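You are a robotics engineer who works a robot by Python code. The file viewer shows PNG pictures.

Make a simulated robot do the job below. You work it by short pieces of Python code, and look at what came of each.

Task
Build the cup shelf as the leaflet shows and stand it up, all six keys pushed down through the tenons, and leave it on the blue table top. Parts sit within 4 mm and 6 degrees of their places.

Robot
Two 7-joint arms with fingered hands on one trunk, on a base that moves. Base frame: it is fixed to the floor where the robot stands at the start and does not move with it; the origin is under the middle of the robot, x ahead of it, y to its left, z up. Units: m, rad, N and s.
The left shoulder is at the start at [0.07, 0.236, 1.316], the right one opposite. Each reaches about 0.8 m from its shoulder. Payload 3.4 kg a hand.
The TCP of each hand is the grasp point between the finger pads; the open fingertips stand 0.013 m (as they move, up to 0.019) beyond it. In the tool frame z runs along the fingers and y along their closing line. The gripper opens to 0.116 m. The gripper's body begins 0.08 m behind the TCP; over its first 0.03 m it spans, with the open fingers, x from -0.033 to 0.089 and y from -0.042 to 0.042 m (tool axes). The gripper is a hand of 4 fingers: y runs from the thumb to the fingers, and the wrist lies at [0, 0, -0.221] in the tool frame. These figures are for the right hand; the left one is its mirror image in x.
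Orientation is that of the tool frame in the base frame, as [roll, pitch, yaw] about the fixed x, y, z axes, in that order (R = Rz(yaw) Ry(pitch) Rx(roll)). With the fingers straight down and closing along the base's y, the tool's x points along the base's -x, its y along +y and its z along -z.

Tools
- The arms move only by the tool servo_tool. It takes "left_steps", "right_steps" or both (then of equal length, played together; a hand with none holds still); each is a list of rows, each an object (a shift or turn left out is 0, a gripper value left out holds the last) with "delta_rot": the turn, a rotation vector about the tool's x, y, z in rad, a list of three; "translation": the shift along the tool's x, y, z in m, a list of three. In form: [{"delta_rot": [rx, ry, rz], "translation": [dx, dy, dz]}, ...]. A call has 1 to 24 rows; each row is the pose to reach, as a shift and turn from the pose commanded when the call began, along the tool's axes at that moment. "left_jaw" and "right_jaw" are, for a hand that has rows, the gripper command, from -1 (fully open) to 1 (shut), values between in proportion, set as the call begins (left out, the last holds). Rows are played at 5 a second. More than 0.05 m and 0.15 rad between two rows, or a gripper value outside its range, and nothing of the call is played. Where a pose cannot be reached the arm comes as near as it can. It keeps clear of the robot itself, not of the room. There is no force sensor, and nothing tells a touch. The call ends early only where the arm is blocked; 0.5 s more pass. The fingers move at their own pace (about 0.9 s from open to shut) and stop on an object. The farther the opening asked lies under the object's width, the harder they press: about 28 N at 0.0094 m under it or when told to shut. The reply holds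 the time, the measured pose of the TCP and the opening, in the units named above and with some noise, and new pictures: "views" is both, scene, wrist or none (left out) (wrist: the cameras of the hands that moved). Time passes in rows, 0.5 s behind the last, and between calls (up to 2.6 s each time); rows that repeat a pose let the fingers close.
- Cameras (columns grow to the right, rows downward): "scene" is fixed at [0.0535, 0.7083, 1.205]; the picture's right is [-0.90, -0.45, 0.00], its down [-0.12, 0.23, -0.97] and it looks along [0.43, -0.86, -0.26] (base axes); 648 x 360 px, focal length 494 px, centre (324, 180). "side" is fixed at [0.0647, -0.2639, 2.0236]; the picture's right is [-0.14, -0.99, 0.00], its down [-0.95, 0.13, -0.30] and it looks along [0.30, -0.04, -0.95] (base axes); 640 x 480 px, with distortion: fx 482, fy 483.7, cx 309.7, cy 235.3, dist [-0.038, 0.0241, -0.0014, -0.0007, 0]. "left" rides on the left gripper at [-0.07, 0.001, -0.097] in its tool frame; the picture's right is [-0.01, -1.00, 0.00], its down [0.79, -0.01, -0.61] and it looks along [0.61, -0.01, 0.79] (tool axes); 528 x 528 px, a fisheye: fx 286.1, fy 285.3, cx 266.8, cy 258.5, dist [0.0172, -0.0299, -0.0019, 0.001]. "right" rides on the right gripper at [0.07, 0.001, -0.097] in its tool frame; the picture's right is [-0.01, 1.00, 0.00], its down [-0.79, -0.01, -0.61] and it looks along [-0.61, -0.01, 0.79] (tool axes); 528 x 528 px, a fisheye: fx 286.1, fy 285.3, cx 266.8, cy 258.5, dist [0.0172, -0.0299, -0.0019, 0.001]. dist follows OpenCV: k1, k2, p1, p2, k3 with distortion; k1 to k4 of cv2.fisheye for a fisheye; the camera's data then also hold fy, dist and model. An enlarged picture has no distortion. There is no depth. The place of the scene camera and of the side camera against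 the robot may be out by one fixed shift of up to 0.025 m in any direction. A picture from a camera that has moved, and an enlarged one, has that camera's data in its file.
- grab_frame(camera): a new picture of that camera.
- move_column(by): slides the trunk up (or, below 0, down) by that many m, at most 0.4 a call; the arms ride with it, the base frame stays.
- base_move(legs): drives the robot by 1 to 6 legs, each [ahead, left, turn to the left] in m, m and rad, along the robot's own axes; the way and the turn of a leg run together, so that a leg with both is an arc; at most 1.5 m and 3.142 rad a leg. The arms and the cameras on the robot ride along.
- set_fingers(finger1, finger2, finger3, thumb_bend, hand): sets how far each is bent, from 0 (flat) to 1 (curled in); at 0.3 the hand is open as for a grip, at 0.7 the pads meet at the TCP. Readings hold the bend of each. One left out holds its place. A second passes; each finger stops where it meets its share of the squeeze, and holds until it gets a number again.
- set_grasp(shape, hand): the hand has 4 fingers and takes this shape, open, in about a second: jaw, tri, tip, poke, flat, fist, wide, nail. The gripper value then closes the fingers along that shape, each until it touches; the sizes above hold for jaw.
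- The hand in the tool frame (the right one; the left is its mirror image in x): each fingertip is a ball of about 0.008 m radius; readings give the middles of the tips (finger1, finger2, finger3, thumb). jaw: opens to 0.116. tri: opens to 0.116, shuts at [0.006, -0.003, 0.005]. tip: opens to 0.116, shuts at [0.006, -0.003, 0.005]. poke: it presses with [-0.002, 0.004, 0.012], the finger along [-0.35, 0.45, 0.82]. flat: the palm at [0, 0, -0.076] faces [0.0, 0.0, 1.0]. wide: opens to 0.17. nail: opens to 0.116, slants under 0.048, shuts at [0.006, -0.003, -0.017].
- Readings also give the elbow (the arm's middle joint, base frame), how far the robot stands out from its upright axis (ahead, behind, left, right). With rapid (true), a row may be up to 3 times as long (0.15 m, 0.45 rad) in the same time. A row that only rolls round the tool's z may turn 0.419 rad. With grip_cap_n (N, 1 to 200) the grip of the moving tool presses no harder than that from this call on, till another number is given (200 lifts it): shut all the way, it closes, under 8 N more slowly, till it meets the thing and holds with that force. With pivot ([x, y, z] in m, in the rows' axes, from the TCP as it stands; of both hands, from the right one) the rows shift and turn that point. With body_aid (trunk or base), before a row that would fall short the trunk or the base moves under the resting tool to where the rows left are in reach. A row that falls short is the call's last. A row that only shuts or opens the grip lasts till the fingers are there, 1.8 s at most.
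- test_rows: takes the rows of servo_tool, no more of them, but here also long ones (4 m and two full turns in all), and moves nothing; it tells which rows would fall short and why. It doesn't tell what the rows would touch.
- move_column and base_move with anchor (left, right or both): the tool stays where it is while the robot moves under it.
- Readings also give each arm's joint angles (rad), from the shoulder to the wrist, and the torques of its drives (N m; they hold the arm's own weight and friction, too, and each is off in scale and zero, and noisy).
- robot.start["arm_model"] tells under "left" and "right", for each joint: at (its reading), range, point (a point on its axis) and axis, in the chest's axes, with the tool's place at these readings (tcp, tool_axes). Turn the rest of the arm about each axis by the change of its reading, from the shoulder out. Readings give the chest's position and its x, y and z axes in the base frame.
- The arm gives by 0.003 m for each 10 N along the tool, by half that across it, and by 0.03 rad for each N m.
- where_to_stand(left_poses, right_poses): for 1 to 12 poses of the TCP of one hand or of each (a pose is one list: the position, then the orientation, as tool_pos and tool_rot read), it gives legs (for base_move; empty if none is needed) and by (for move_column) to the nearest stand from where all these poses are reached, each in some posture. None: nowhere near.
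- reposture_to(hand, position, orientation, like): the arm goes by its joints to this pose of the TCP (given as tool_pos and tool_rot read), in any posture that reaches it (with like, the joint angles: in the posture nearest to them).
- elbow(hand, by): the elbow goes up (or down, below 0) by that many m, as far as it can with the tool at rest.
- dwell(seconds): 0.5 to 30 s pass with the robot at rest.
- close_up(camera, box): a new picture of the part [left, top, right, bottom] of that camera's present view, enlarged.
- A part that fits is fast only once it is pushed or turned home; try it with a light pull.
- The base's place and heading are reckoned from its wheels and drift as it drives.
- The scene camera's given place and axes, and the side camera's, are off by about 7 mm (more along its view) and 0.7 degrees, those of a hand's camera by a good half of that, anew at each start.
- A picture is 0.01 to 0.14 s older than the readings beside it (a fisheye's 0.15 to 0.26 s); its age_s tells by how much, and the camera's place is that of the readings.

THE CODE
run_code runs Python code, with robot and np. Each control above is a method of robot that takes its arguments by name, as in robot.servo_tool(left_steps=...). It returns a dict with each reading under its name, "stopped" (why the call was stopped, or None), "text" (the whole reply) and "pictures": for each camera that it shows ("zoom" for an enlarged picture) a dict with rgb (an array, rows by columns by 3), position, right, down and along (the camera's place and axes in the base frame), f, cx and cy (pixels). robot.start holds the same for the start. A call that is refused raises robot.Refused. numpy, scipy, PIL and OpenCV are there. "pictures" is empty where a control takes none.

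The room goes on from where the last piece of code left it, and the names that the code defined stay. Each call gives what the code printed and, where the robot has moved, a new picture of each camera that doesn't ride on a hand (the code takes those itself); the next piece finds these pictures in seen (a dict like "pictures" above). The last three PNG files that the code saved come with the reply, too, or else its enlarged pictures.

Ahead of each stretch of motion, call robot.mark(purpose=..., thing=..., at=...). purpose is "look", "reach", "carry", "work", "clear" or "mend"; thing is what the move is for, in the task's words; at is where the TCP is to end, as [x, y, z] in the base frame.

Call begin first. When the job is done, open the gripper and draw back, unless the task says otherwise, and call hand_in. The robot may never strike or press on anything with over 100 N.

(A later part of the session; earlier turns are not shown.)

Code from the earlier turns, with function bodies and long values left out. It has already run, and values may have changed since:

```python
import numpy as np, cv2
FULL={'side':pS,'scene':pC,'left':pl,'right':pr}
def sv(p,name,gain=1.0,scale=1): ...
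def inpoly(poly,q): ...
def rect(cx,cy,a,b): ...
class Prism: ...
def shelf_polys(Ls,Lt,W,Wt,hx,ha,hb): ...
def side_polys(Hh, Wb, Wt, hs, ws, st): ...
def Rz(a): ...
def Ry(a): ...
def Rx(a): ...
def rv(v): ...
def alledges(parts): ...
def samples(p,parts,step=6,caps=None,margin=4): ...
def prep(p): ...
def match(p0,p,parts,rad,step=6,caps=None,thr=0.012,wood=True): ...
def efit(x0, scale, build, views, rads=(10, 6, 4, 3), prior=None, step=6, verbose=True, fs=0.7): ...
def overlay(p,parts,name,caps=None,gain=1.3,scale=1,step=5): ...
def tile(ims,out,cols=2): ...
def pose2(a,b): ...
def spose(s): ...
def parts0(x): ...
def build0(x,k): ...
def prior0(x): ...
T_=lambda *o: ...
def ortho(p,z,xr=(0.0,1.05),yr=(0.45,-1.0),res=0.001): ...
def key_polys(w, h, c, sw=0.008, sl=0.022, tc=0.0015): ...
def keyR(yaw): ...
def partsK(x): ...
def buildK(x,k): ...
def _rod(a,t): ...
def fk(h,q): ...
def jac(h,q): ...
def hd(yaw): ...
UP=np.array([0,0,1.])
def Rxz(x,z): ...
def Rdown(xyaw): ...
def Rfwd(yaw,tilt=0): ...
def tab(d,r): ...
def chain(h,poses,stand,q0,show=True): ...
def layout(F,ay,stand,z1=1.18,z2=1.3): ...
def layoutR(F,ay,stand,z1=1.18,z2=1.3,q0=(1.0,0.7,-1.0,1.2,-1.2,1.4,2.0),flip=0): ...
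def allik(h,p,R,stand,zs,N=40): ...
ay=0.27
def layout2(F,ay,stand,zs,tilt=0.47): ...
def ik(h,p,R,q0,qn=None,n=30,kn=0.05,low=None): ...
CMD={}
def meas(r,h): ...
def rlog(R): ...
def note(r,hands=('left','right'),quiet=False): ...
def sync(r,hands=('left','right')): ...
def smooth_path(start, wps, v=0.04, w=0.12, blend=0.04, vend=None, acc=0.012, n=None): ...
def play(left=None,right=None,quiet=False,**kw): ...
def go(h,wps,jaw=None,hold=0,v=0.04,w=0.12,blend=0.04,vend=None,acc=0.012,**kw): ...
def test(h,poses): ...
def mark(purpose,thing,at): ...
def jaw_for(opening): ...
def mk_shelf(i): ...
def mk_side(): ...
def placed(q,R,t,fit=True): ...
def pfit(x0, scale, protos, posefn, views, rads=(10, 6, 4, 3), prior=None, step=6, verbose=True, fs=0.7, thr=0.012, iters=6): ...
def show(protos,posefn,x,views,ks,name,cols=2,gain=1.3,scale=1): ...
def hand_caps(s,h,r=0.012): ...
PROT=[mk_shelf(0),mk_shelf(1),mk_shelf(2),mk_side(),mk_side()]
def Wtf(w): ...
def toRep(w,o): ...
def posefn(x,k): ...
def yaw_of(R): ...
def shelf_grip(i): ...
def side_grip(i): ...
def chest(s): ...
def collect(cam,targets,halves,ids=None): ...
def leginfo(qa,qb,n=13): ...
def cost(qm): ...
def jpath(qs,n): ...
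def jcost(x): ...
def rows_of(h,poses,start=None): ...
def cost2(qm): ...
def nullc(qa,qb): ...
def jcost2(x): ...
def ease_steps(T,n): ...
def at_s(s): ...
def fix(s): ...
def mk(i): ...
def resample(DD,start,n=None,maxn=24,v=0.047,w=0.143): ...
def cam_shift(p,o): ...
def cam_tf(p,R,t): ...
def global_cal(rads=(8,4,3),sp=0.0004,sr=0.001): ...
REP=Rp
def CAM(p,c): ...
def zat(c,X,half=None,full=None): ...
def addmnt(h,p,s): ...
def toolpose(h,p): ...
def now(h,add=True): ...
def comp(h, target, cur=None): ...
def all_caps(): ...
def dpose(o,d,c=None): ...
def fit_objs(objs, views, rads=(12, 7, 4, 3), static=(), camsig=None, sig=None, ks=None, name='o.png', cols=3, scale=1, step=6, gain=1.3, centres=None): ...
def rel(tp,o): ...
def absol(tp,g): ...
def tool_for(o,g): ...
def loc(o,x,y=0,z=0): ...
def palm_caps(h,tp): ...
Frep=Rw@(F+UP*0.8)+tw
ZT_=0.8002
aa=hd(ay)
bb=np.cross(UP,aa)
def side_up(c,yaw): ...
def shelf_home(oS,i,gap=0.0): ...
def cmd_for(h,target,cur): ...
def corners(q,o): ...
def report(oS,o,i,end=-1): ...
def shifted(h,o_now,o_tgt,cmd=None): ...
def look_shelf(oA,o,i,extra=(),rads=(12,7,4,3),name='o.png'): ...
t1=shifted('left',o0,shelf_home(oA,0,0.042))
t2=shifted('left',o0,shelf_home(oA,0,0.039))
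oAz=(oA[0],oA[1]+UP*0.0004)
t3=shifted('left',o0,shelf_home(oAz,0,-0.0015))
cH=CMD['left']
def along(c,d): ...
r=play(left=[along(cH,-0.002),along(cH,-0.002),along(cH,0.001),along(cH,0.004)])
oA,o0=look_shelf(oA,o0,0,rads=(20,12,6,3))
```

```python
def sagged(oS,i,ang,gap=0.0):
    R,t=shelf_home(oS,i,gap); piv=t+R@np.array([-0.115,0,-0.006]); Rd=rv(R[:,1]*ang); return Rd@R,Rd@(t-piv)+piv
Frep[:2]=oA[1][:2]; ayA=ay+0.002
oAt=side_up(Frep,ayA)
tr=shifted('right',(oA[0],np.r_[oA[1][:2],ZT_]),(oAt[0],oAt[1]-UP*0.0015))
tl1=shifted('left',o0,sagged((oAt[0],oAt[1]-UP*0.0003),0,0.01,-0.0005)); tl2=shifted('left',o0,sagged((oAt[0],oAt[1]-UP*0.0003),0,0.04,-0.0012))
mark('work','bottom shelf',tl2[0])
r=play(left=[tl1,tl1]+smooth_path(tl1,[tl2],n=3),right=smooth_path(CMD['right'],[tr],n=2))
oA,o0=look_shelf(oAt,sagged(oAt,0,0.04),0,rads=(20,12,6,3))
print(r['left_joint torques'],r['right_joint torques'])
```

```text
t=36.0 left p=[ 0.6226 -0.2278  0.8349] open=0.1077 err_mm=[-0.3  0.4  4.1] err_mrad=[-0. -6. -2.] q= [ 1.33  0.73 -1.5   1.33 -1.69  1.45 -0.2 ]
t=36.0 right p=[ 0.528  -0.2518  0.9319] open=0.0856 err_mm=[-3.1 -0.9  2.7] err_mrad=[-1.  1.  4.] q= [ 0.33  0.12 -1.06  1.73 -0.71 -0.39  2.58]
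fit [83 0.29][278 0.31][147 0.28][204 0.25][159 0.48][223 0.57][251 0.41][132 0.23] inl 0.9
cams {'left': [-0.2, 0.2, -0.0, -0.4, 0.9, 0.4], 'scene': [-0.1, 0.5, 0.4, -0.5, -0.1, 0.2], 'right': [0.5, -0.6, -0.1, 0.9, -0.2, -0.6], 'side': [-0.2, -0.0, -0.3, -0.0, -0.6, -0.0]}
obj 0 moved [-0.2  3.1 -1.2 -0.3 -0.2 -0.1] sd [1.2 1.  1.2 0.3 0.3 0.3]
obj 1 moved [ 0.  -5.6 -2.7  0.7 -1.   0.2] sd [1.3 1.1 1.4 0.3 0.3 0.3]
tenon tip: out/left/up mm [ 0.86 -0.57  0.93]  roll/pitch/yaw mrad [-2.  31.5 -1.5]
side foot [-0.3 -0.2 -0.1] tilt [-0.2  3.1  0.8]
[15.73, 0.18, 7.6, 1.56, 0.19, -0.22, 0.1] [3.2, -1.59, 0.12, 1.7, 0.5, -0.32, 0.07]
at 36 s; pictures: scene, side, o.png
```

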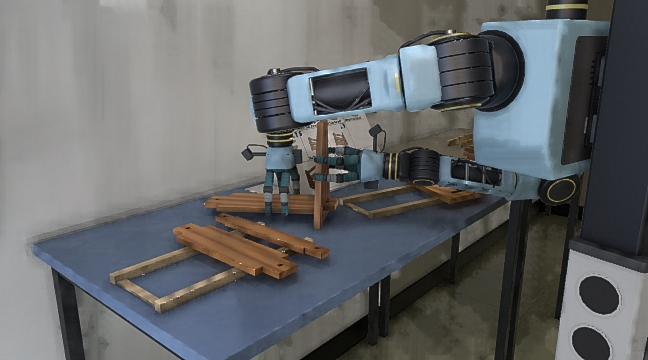

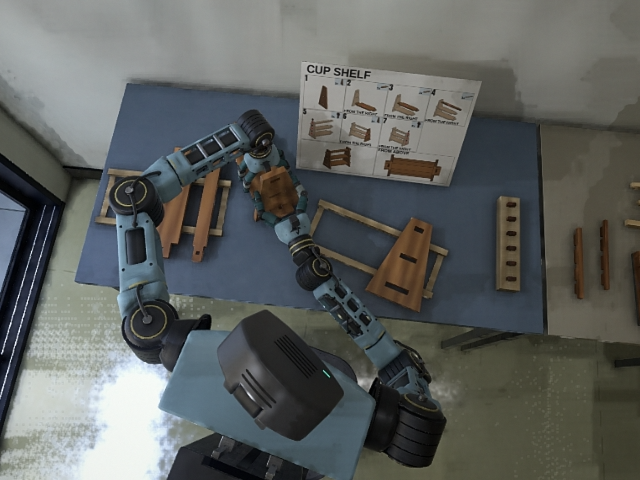

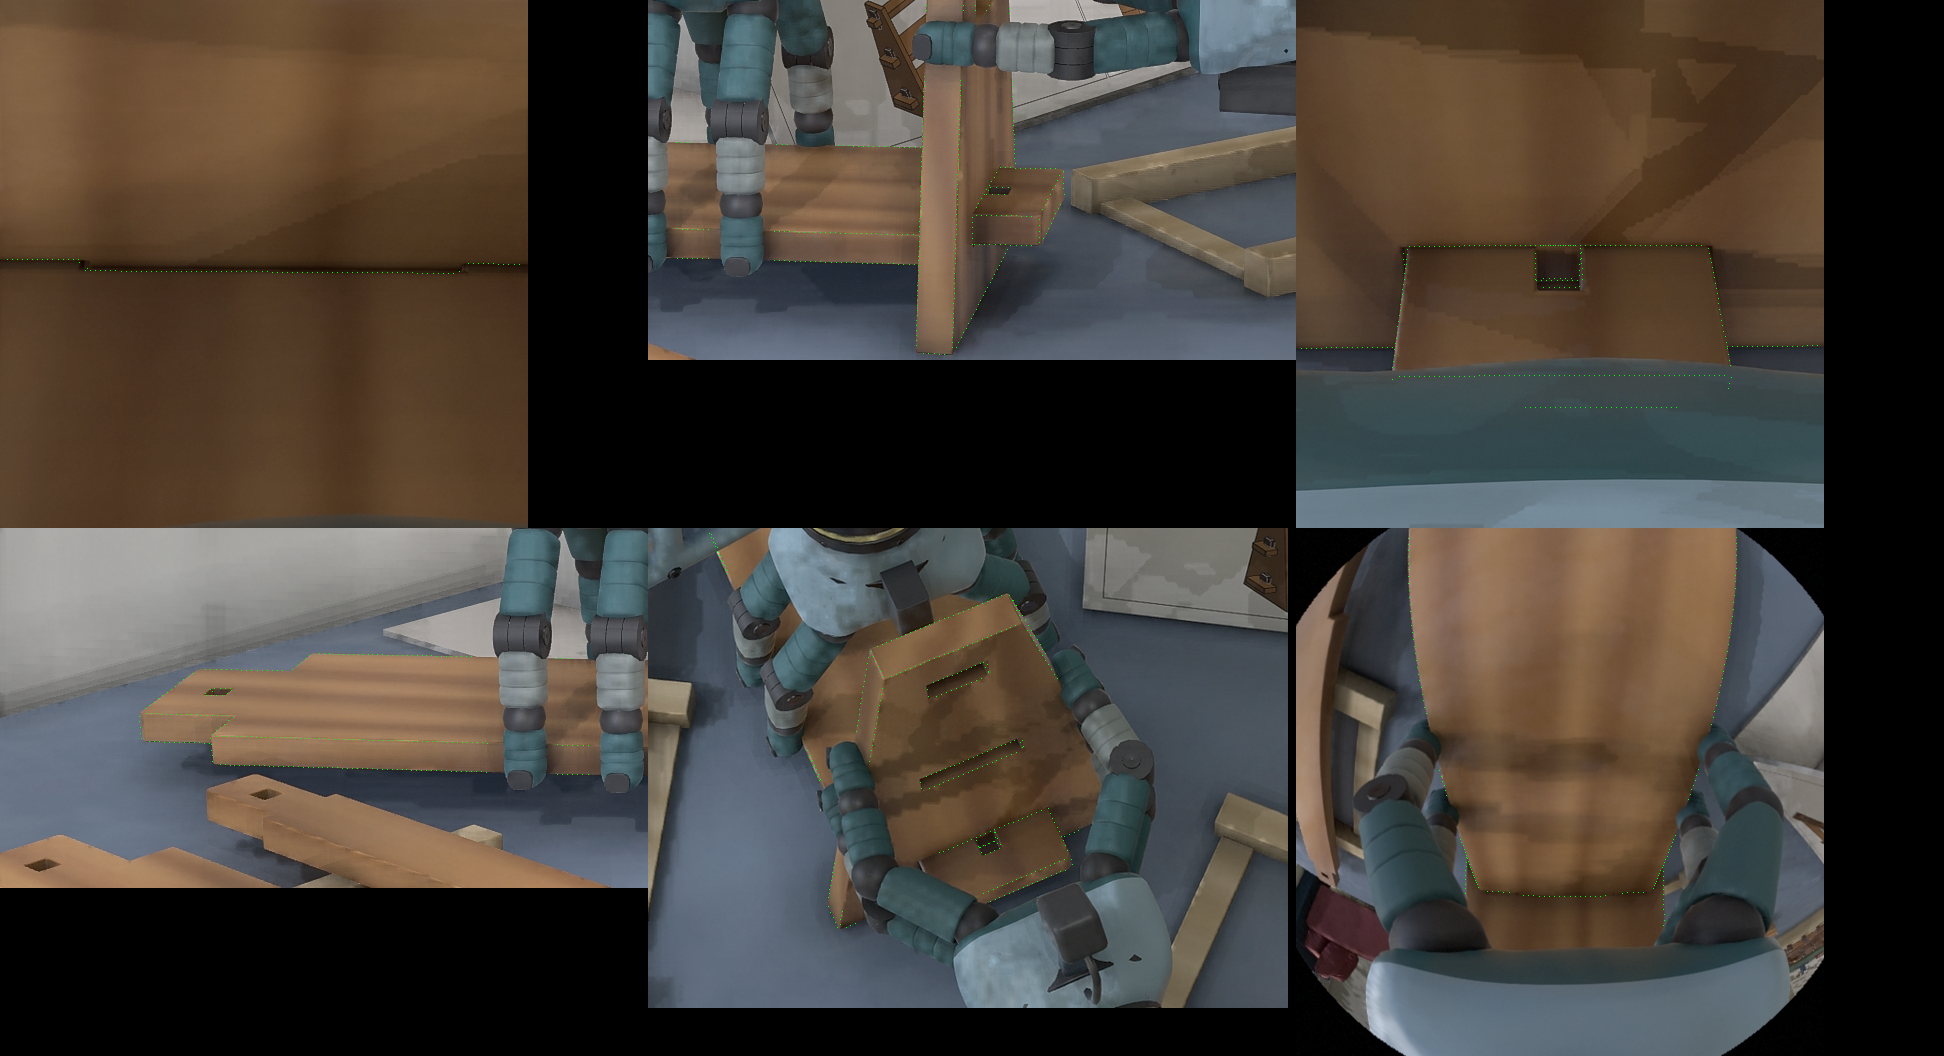

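```python
cH=CMD['left']
r=play(left=[along(cH,-0.001),along(cH,-0.0018)])
oA,o0=look_shelf(oA,o0,0,rads=(10,6,3))
print(r['left_joint torques'],r['right_joint torques'])
```

```text
t=36.7 left p=[ 0.6222 -0.2276  0.8346] open=0.1077 err_mm=[1.1 1.  3.8] err_mrad=[-2. -9.  0.] q= [ 1.33  0.73 -1.5   1.34 -1.69  1.45 -0.19]
fit [83 0.37][277 0.31][146 0.33][207 0.23][153 0.41][210 0.53][251 0.39][131 0.25] inl 0.92
cams {'left': [-0.3, 0.3, 0.2, -0.6, 0.6, 0.9], 'scene': [0.1, -0.0, 0.1, -0.3, -0.0, -0.1], 'right': [0.3, -0.4, 0.1, 1.0, -0.1, -0.7], 'side': [-0.1, 0.1, -0.4, -0.1, -0.5, -0.0]}
obj 0 moved [ 0.8  0.6  0.4 -0.   0.3 -0.2] sd [1.2 0.9 1.2 0.3 0.3 0.3]
obj 1 moved [-0.7  0.7  3.5 -0.5  0.5 -0.5] sd [1.3 1.  1.4 0.3 0.3 0.3]
tenon tip: out/left/up mm [ 0.43 -0.76  0.75]  roll/pitch/yaw mrad [-3.5 32.   1.7]
side foot [-0.3  0.1 -0.3] tilt [0.6 3.7 1.1]
[13.69, -0.67, 7.08, 2.76, 1.08, 0.25, 0.08] [3.2, -1.09, 0.14, 1.48, 0.58, -0.46, 0.04]
at 37 s; pictures: scene, side, o.png
```

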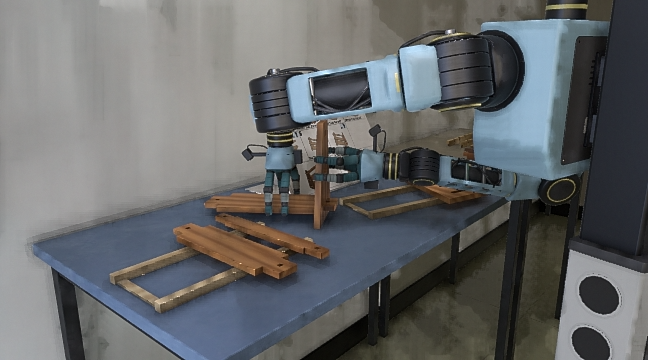

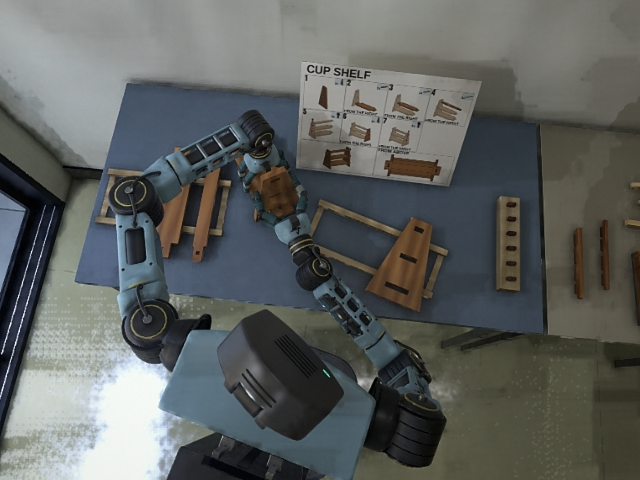

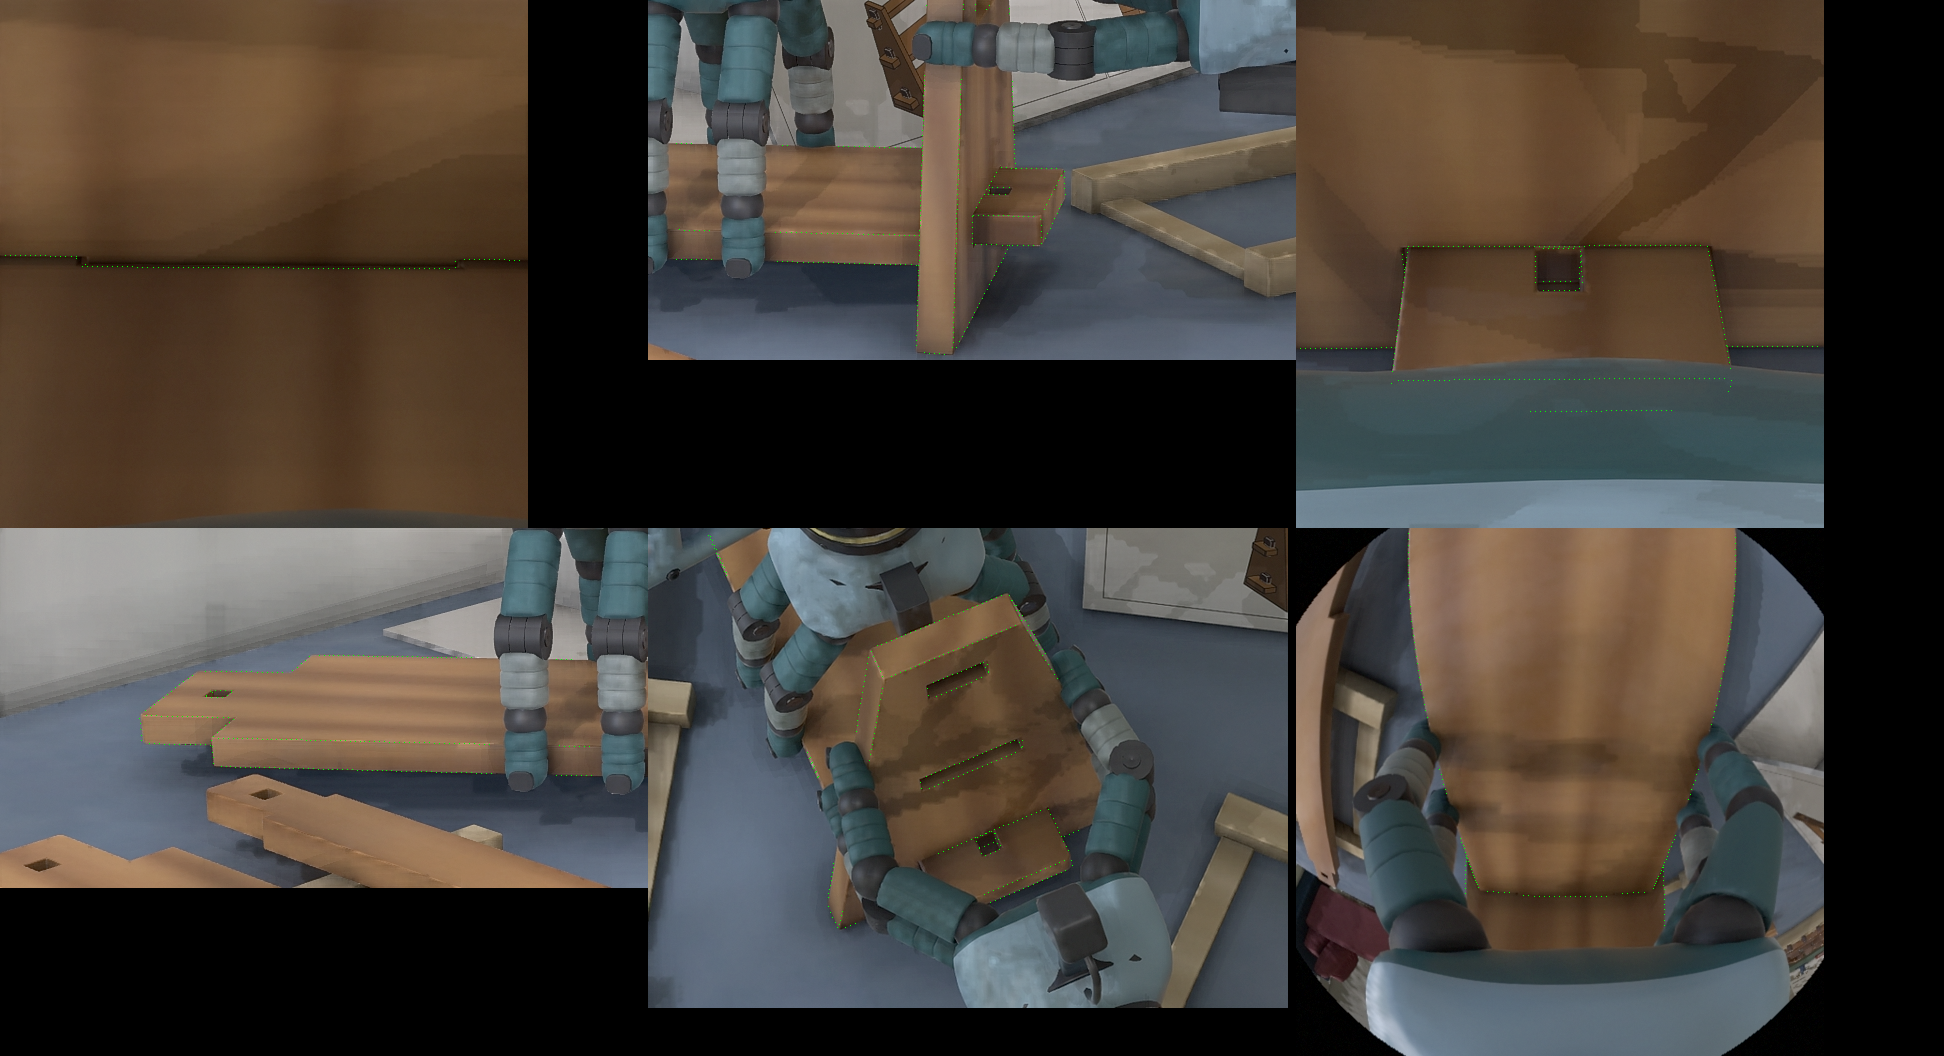

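```python
mark('clear','bottom shelf',CMD['left'][0])
cH=CMD['left']
r=play(left=[along(cH,0.002)],left_jaw=-1)
print(r['left_opening'])
oA,o0=look_shelf(oA,sagged(oA,0,0.055),0,rads=(24,14,7,4,3))
print(r['left_joint torques'],r['right_joint torques'])
```

```text
t=38.2 left p=[ 0.622  -0.2272  0.8337] open=0.1134 err_mm=[-1.1  0.9  2.9] err_mrad=[ 1. -5. -3.] q= [ 1.33  0.72 -1.5   1.32 -1.69  1.45 -0.2 ]
0.1134
fit [86 0.14][285 0.30][145 0.31][197 0.32][157 0.40][227 0.55][259 0.37][142 0.25] inl 0.91
cams {'left': [-0.3, 0.4, 0.0, -0.8, 0.2, 0.5], 'scene': [0.1, 0.0, 0.3, -0.2, -0.0, 0.1], 'right': [0.4, -0.5, -0.1, 1.1, 0.1, -0.7], 'side': [-0.1, 0.1, -0.3, -0.1, -0.3, -0.0]}
obj 0 moved [-1.1  2.6  0.5  0.1  0.2  0.1] sd [1.1 0.9 1.2 0.3 0.3 0.3]
obj 1 moved [-7.5 18.1  2.3  0.5 -0.1 -2.8] sd [1.3 1.  1.3 0.3 0.3 0.3]
tenon tip: out/left/up mm [ 0.86 -0.68  2.19]  roll/pitch/yaw mrad [-2.1 71.6  1.7]
side foot [-0.2  0.2 -0.2] tilt [-0.6  6.3  1.7]
[13.83, 0.56, 6.64, 0.71, -0.19, -0.21, 0.02] [3.38, -1.62, 0.16, 1.98, 0.45, -0.32, 0.08]
at 38 s; pictures: scene, side, o.png
```

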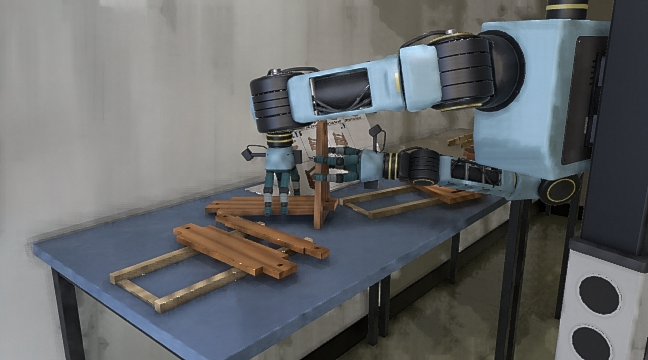

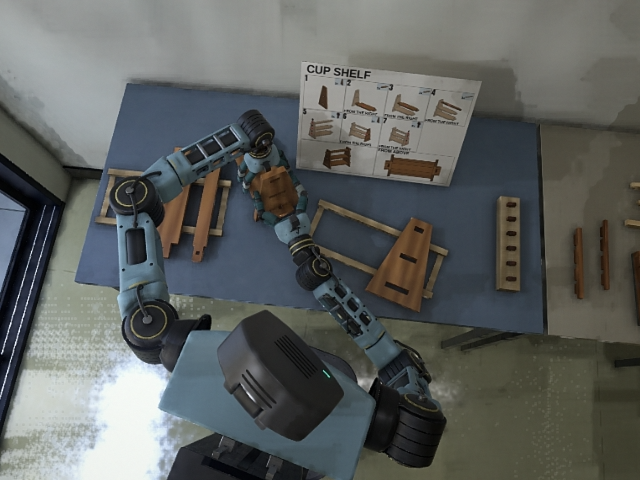

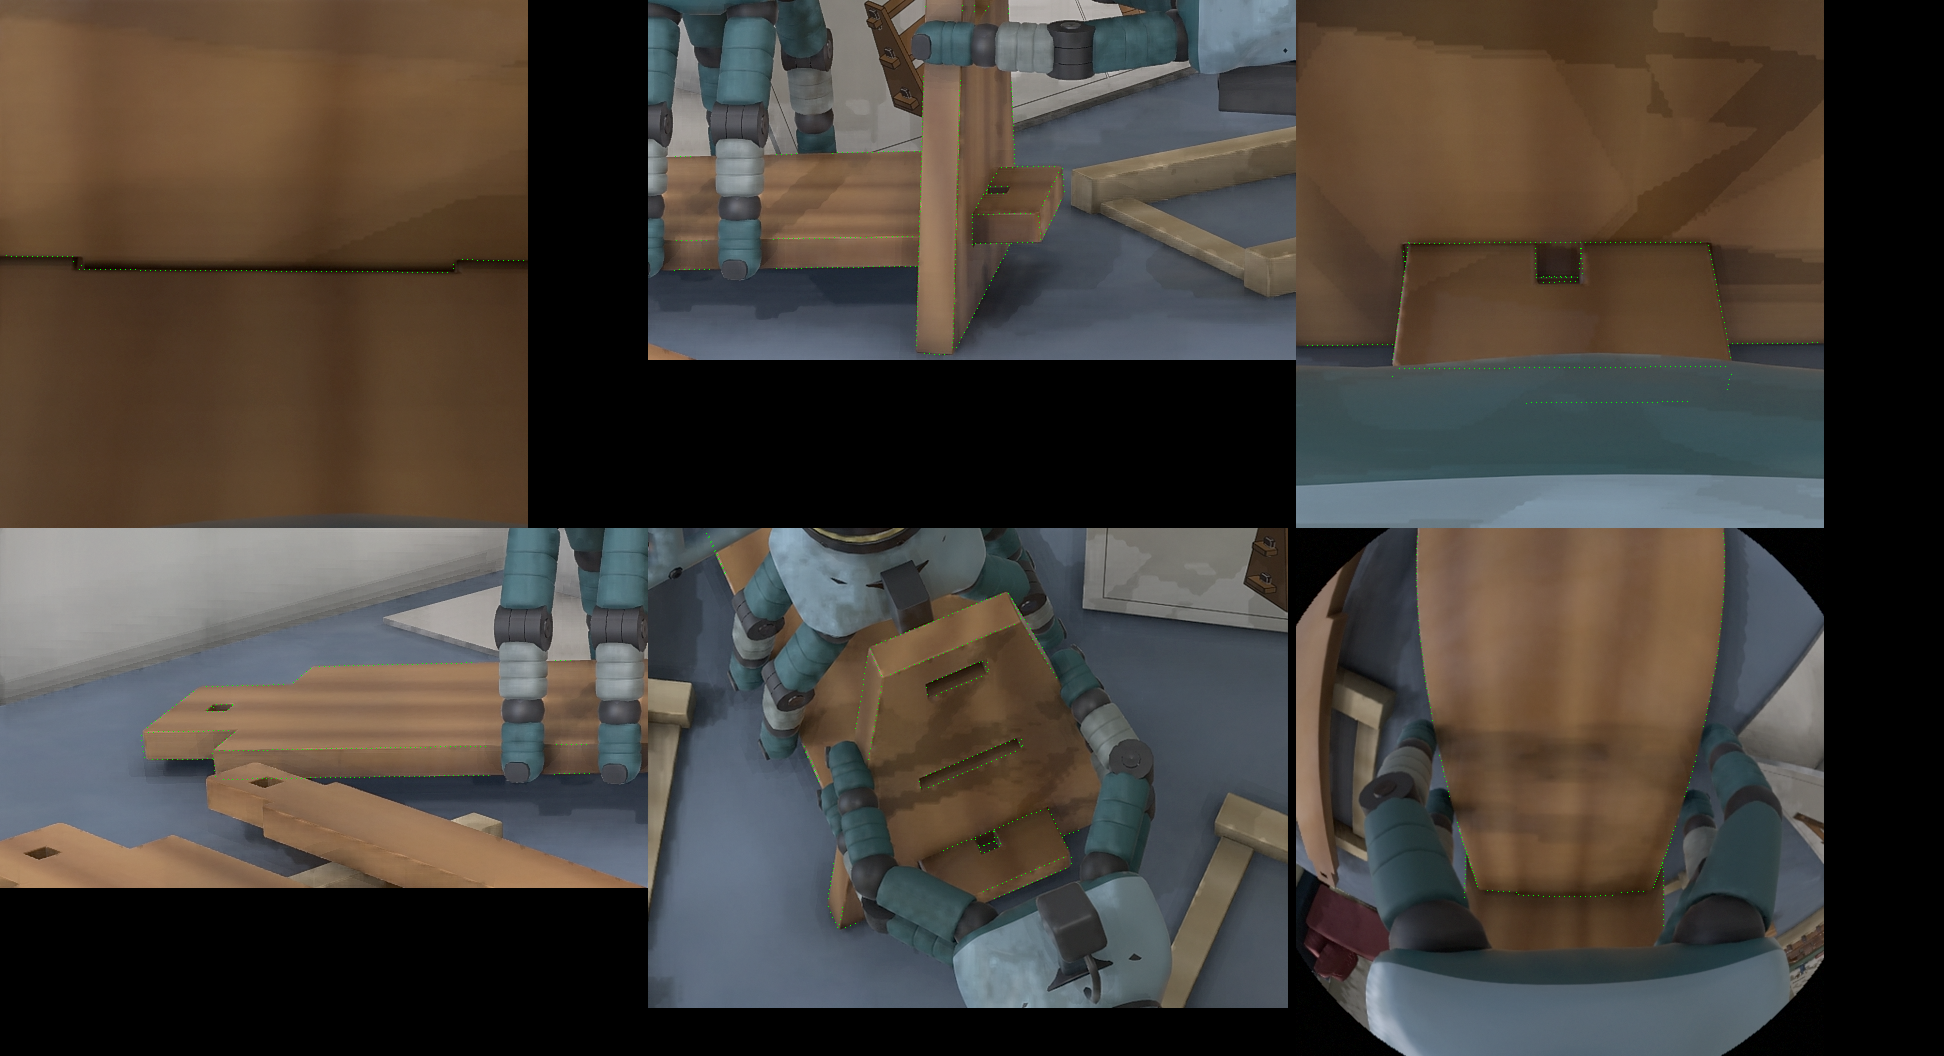

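```python
p1,R1=shelf_grip(1); p1=p1+UP*0.0035
tLf=now('left'); c=CMD['left']
tg=comp('left',(p1+UP*0.001,R1),tLf)
mark('clear','bottom shelf',c[0]+UP*0.03)
wl=[(c[0]+UP*0.05+aa*0.004,c[1]),(tg[0]+UP*0.06,tg[1]),(tg[0]+UP*0.02,tg[1])]
mark('reach','middle shelf',p1)
r=go('left',wl,v=0.04,blend=[0.025,0.03],vend=0.6)
tLf=now('left')
vs=[('left',zat('left',loc(REP[1],-0.12),half=80)),('left',FULL['left']),('scene',zat('scene',loc(REP[1],-0.1))),('scene',zat('scene',loc(REP[1],0.1)))]
o1,=fit_objs([(PROT[1],REP[1])],vs,cols=2,camsig=0.0005)
print(np.round(tLf[1].T@(p1-tLf[0])*1000,1),np.round(rlog(R1@tLf[1].T)*1000,1))
```

```text
t=41.0 left p=[0.5619 0.0358 0.8456] open=0.1161 err_mm=[-1.5  1.5  2.2] err_mrad=[1. 2. 1.] q= [ 1.23  1.63 -1.49  1.94 -1.65  1.32 -1.01]
fit [234 0.26][137 0.45][252 0.20][158 0.26] inl 0.96
cams {'left': [0.0, 0.4, 0.2, 0.5, -0.7, 1.8], 'scene': [-0.0, -0.4, -0.2, -0.5, 0.7, -1.8]}
obj 0 moved [ 0.1 -1.5  1.   0.3 -0.4 -2.3] sd [1.6 1.1 1.  0.4 0.4 0.4]
[-1.8 -2.3 21.1] [-3.2 -6.4 -2.2]
at 41 s; pictures: scene, side, o.png
```

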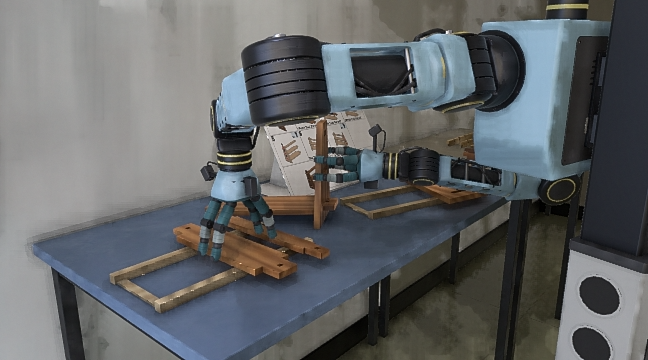

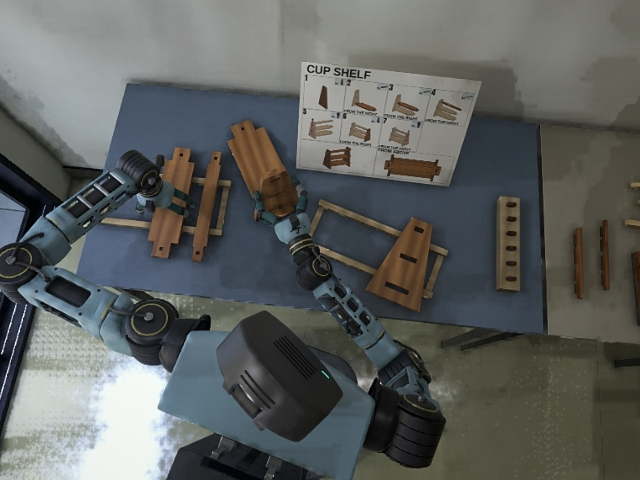

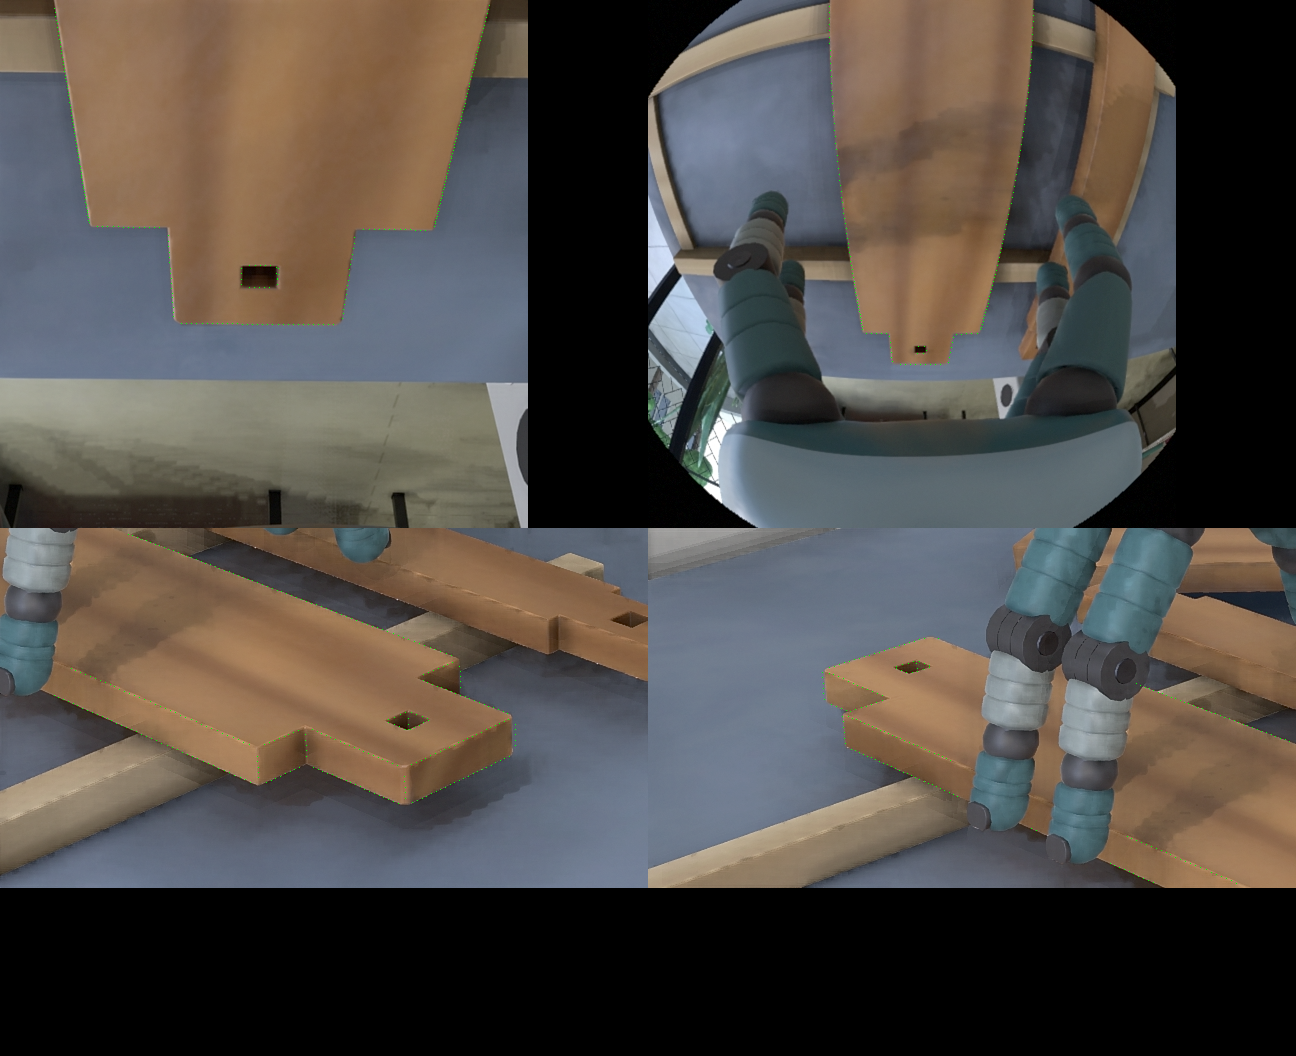

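```python
tLf=now('left'); print(np.round(tLf[1].T@(p1-tLf[0])*1000,1),np.round(rlog(R1@tLf[1].T)*1000,1))
tg=comp('left',(p1,R1),tLf)
r=go('left',[tg],jaw=jaw_for(0.094),v=0.012,acc=0.006)
r=play(left=[CMD['left']],left_jaw=1); print(r['left_fingertips'])
```

```text
[-1.7 -2.2 21. ] [-3.2 -6.4 -2.1]
t=42.1 left p=[0.5629 0.0324 0.826 ] open=0.0878 err_mm=[-1.4  0.6  3.6] err_mrad=[ 2. -3.  3.] q= [ 1.19  1.61 -1.52  1.93 -1.68  1.25 -0.99]
t=43.8 left p=[0.5629 0.0321 0.826 ] open=0.0709 err_mm=[-1.4  0.3  3.6] err_mrad=[ 2. -3.  3.] q= [ 1.19  1.61 -1.52  1.93 -1.68  1.25 -0.99]
[[-0.0186, 0.0464, 0.0051], [0.0192, 0.0447, 0.0057], [0.0189, -0.0439, 0.0052], [-0.0183, -0.0428, 0.0044]]
at 44 s; pictures: scene, side
```

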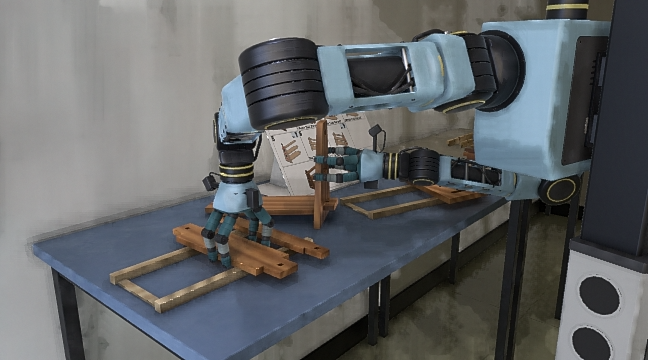

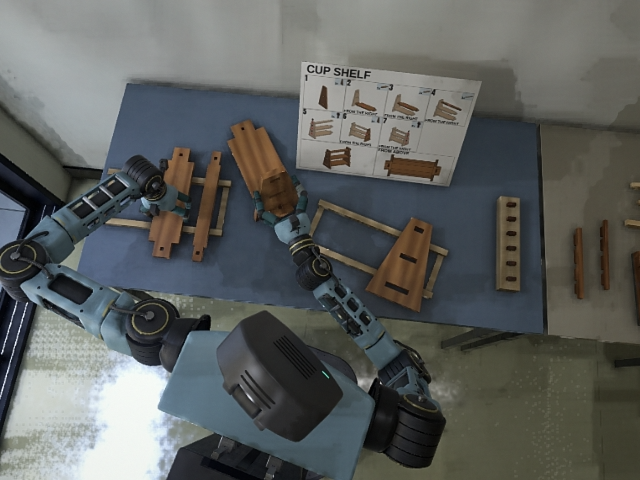

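```python
tLf=now('left')
vs=[('left',zat('left',loc(REP[1],-0.12),half=80)),('left',FULL['left']),('scene',zat('scene',loc(REP[1],-0.1))),('scene',zat('scene',loc(REP[1],0.1)))]
o1,=fit_objs([(PROT[1],REP[1])],vs,cols=2,camsig=0.0005,name=None)
G1=rel(tLf,o1); print(G1)
o1t=shelf_home(oA,1,0.048); tl=shifted('left',o1,o1t); c=CMD['left']
wl=[(c[0]+UP*0.06,c[1]),(tl[0]+UP*0.004+bb*0.09+aa*0.025,rv(-UP*0.06)@tl[1]),(tl[0]+aa*0.012,tl[1]),tl]
ps=smooth_path(c,wl,v=0.038,w=0.11,blend=[0.045,0.05,0.012],vend=0.3)
for a in ps:
    o=absol(a,G1); print(np.round(a[0],3),'tip s/lat/z',np.round([(loc(o,-0.155)-Frep)@aa,(loc(o,-0.155)-Frep)@bb,loc(o,-0.155)[2]],3))
test('left',ps)
mark('carry','middle shelf',tl[0])
r=play(left=ps+[ps[-1]])
oA,o1=look_shelf(oA,o1t,1,rads=(24,14,7,4,3))
```

```text
fit [197 0.16][111 0.27][224 0.22][158 0.23] inl 0.94
cams {'left': [-0.2, -0.0, -0.1, 0.5, 0.4, -0.1], 'scene': [0.2, 0.0, 0.1, -0.5, -0.4, 0.1]}
obj 0 moved [-1.3 -0.5 11.7  0.3 -1.6 -0.3] sd [1.7 1.  1.  0.4 0.4 0.4]
(array([[-1.    ,  0.0096, -0.0026],
       [ 0.0096,  0.9999,  0.0049],
       [ 0.0026,  0.0048, -1.    ]]), array([-0.0282,  0.0016,  0.0033]))
[0.564 0.032 0.833] tip s/lat/z [-0.002  0.329  0.83 ]
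[0.565 0.03  0.855] tip s/lat/z [-0.002  0.326  0.852]
[0.575 0.016 0.881] tip s/lat/z [0.001 0.305 0.878]
[ 0.595 -0.011  0.894] tip s/lat/z [0.008 0.264 0.891]
[ 0.615 -0.04   0.901] tip s/lat/z [0.016 0.221 0.898]
[ 0.634 -0.067  0.908] tip s/lat/z [0.024 0.179 0.906]
[ 0.651 -0.092  0.915] tip s/lat/z [0.032 0.141 0.912]
[ 0.664 -0.116  0.919] tip s/lat/z [0.037 0.108 0.916]
[ 0.672 -0.139  0.92 ] tip s/lat/z [0.038 0.079 0.918]
[ 0.676 -0.16   0.92 ] tip s/lat/z [0.037 0.055 0.918]
[ 0.679 -0.178  0.919] tip s/lat/z [0.034 0.035 0.917]
[ 0.681 -0.193  0.919] tip s/lat/z [0.032 0.019 0.917]
[ 0.681 -0.205  0.918] tip s/lat/z [0.03  0.007 0.916]
[ 0.676 -0.211  0.918] tip s/lat/z [0.023 0.001 0.916]
[ 0.671 -0.213  0.918] tip s/lat/z [0.018 0.001 0.916]
every row is in reach
left fingertips at the last pose, as now bent (base frame): [[0.677, -0.163, 0.916], [0.64, -0.174, 0.916], [0.663, -0.26, 0.916], [0.699, -0.249, 0.917]]
t=47.3 left p=[ 0.6707 -0.2126  0.9208] open=0.0709 err_mm=[-0.4  0.2  2.8] err_mrad=[-3. -7. -1.] q= [ 1.49  0.7  -1.45  1.17 -1.66  1.61 -0.35]
fit [226 0.28][261 0.30][260 0.40][203 0.23][204 0.19][230 0.51][269 0.33][139 0.37] inl 0.88
cams {'left': [-0.3, 0.0, -0.4, -0.7, 0.9, 0.3], 'scene': [0.1, -0.2, 0.5, -0.3, 0.0, -0.2], 'right': [0.2, -0.1, -0.0, 0.9, -0.3, -0.1], 'side': [-0.0, 0.3, -0.0, 0.1, -0.6, 0.0]}
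obj 0 moved [-2.3  1.2  0.1  0.1 -0.6  0.5] sd [1.2 1.  1.4 0.3 0.3 0.3]
obj 1 moved [-9.  -3.8 -4.5  1.7  0.9 -0.1] sd [1.3 0.9 1.1 0.3 0.3 0.3]
tenon tip: out/left/up mm [49.79  1.46 -0.79]  roll/pitch/yaw mrad [-7.8 -3.  -4.6]
side foot [-0.2 -0.3  0.3] tilt [-2.9  7.5  1.7]
at 47 s; pictures: scene, side, o.png
```

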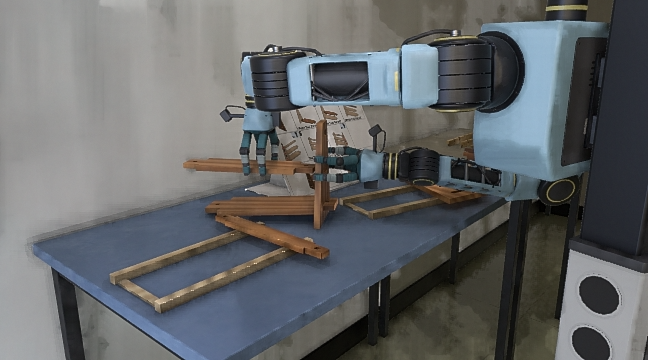

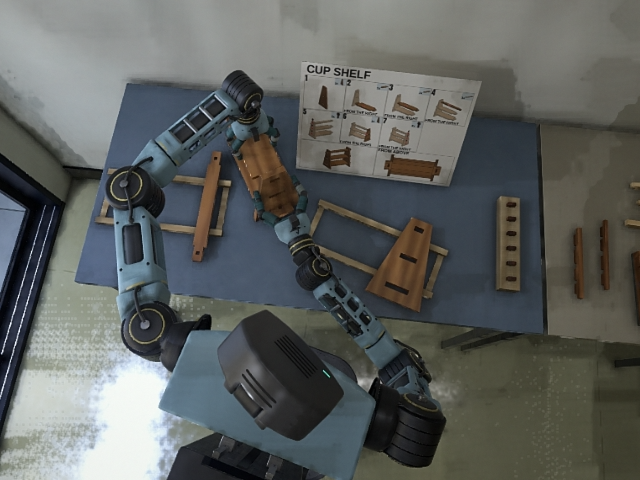

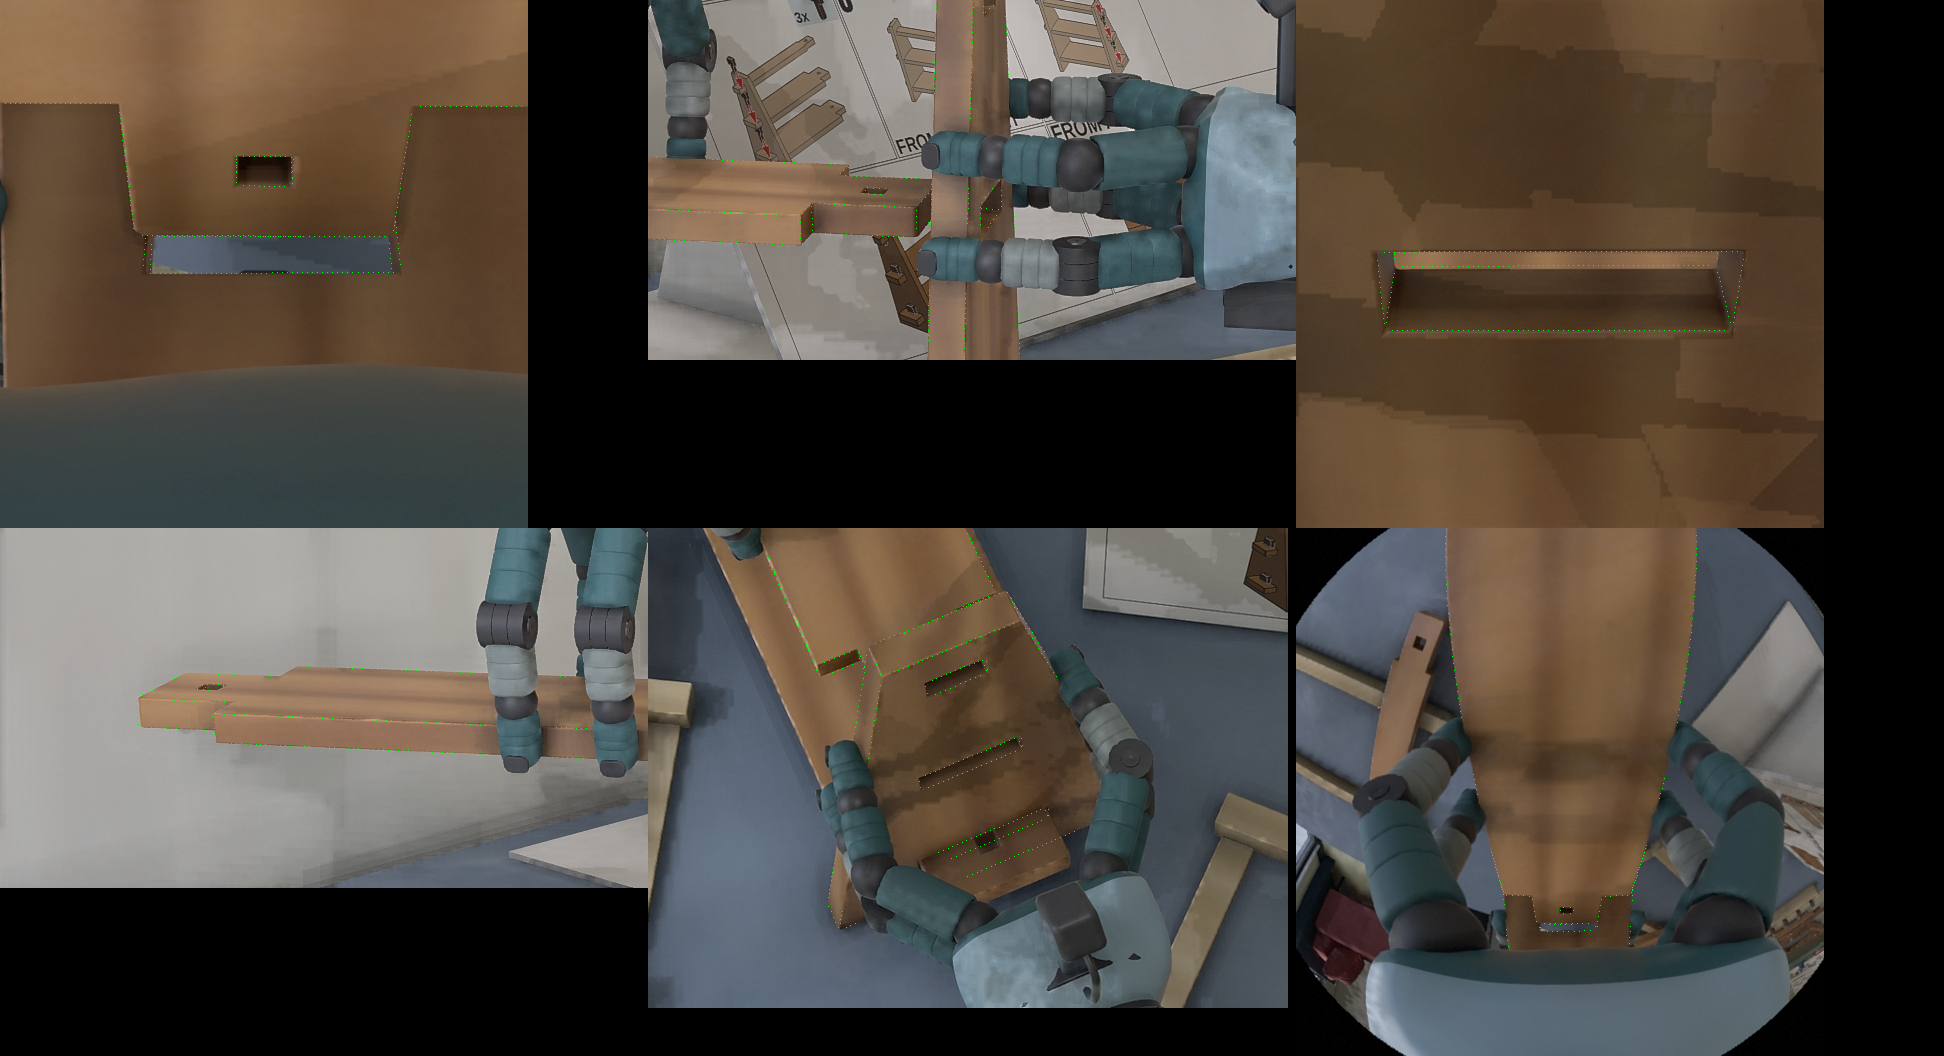

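```python
ts=[shifted('left',o1,shelf_home(oA,1,g)) for g in (0.046,0.042,0.0385,0.035)]
mark('work','middle shelf',shifted('left',o1,shelf_home(oA,1,0))[0])
r=play(left=ts)
oA,o1,o0=look_shelf(oA,shelf_home(oA,1,0.035),1,extra=[(PROT[0],o0)],rads=(16,9,5,3))
report(oA,o0,0)
print(r['left_joint torques'],r['right_joint torques'])
```

```text
t=48.8 left p=[ 0.6567 -0.2155  0.9214] open=0.0709 err_mm=[-0.4  2.1  2.9] err_mrad=[-1. -5.  2.] q= [ 1.49  0.71 -1.45  1.24 -1.65  1.62 -0.28]
fit [147 0.27][241 0.25][422 0.26][201 0.24][208 0.19][233 0.47][387 0.52][126 0.31] inl 0.92
cams {'left': [-0.2, -0.1, -0.6, -0.1, 1.0, -0.6], 'scene': [0.1, -0.1, 0.3, -0.4, -0.3, 0.8], 'right': [-0.0, 0.1, 0.2, 0.7, -0.2, -0.1], 'side': [0.1, 0.1, 0.1, -0.1, -0.4, -0.1]}
obj 0 moved [-0.3 -0.1  0.  -0.2  0.  -0. ] sd [1.2 1.  1.3 0.3 0.3 0.3]
obj 1 moved [ 1.8 -5.5  4.7 -0.3  0.4  1.3] sd [1.3 1.  1.1 0.3 0.3 0.3]
obj 2 moved [-0.7  3.6 -1.1 -0.7  0.2  0.5] sd [1.9 1.8 2.1 0.3 0.3 0.3]
tenon tip: out/left/up mm [35.03 -0.42  0.47]  roll/pitch/yaw mrad [ 0.5 -5.8  4.6]
side foot [-0.3 -0.3  0.3] tilt [-3.1  7.4  1.7]
tenon tip: out/left/up mm [0.46 0.29 2.73]  roll/pitch/yaw mrad [ 0.5 73.5  0.7]
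[15.38, -0.06, 7.05, 0.69, -0.14, -0.06, 0.07] [3.15, -1.35, 0.2, 1.73, 0.51, -0.4, 0.09]
at 49 s; pictures: scene, side, o.png
```

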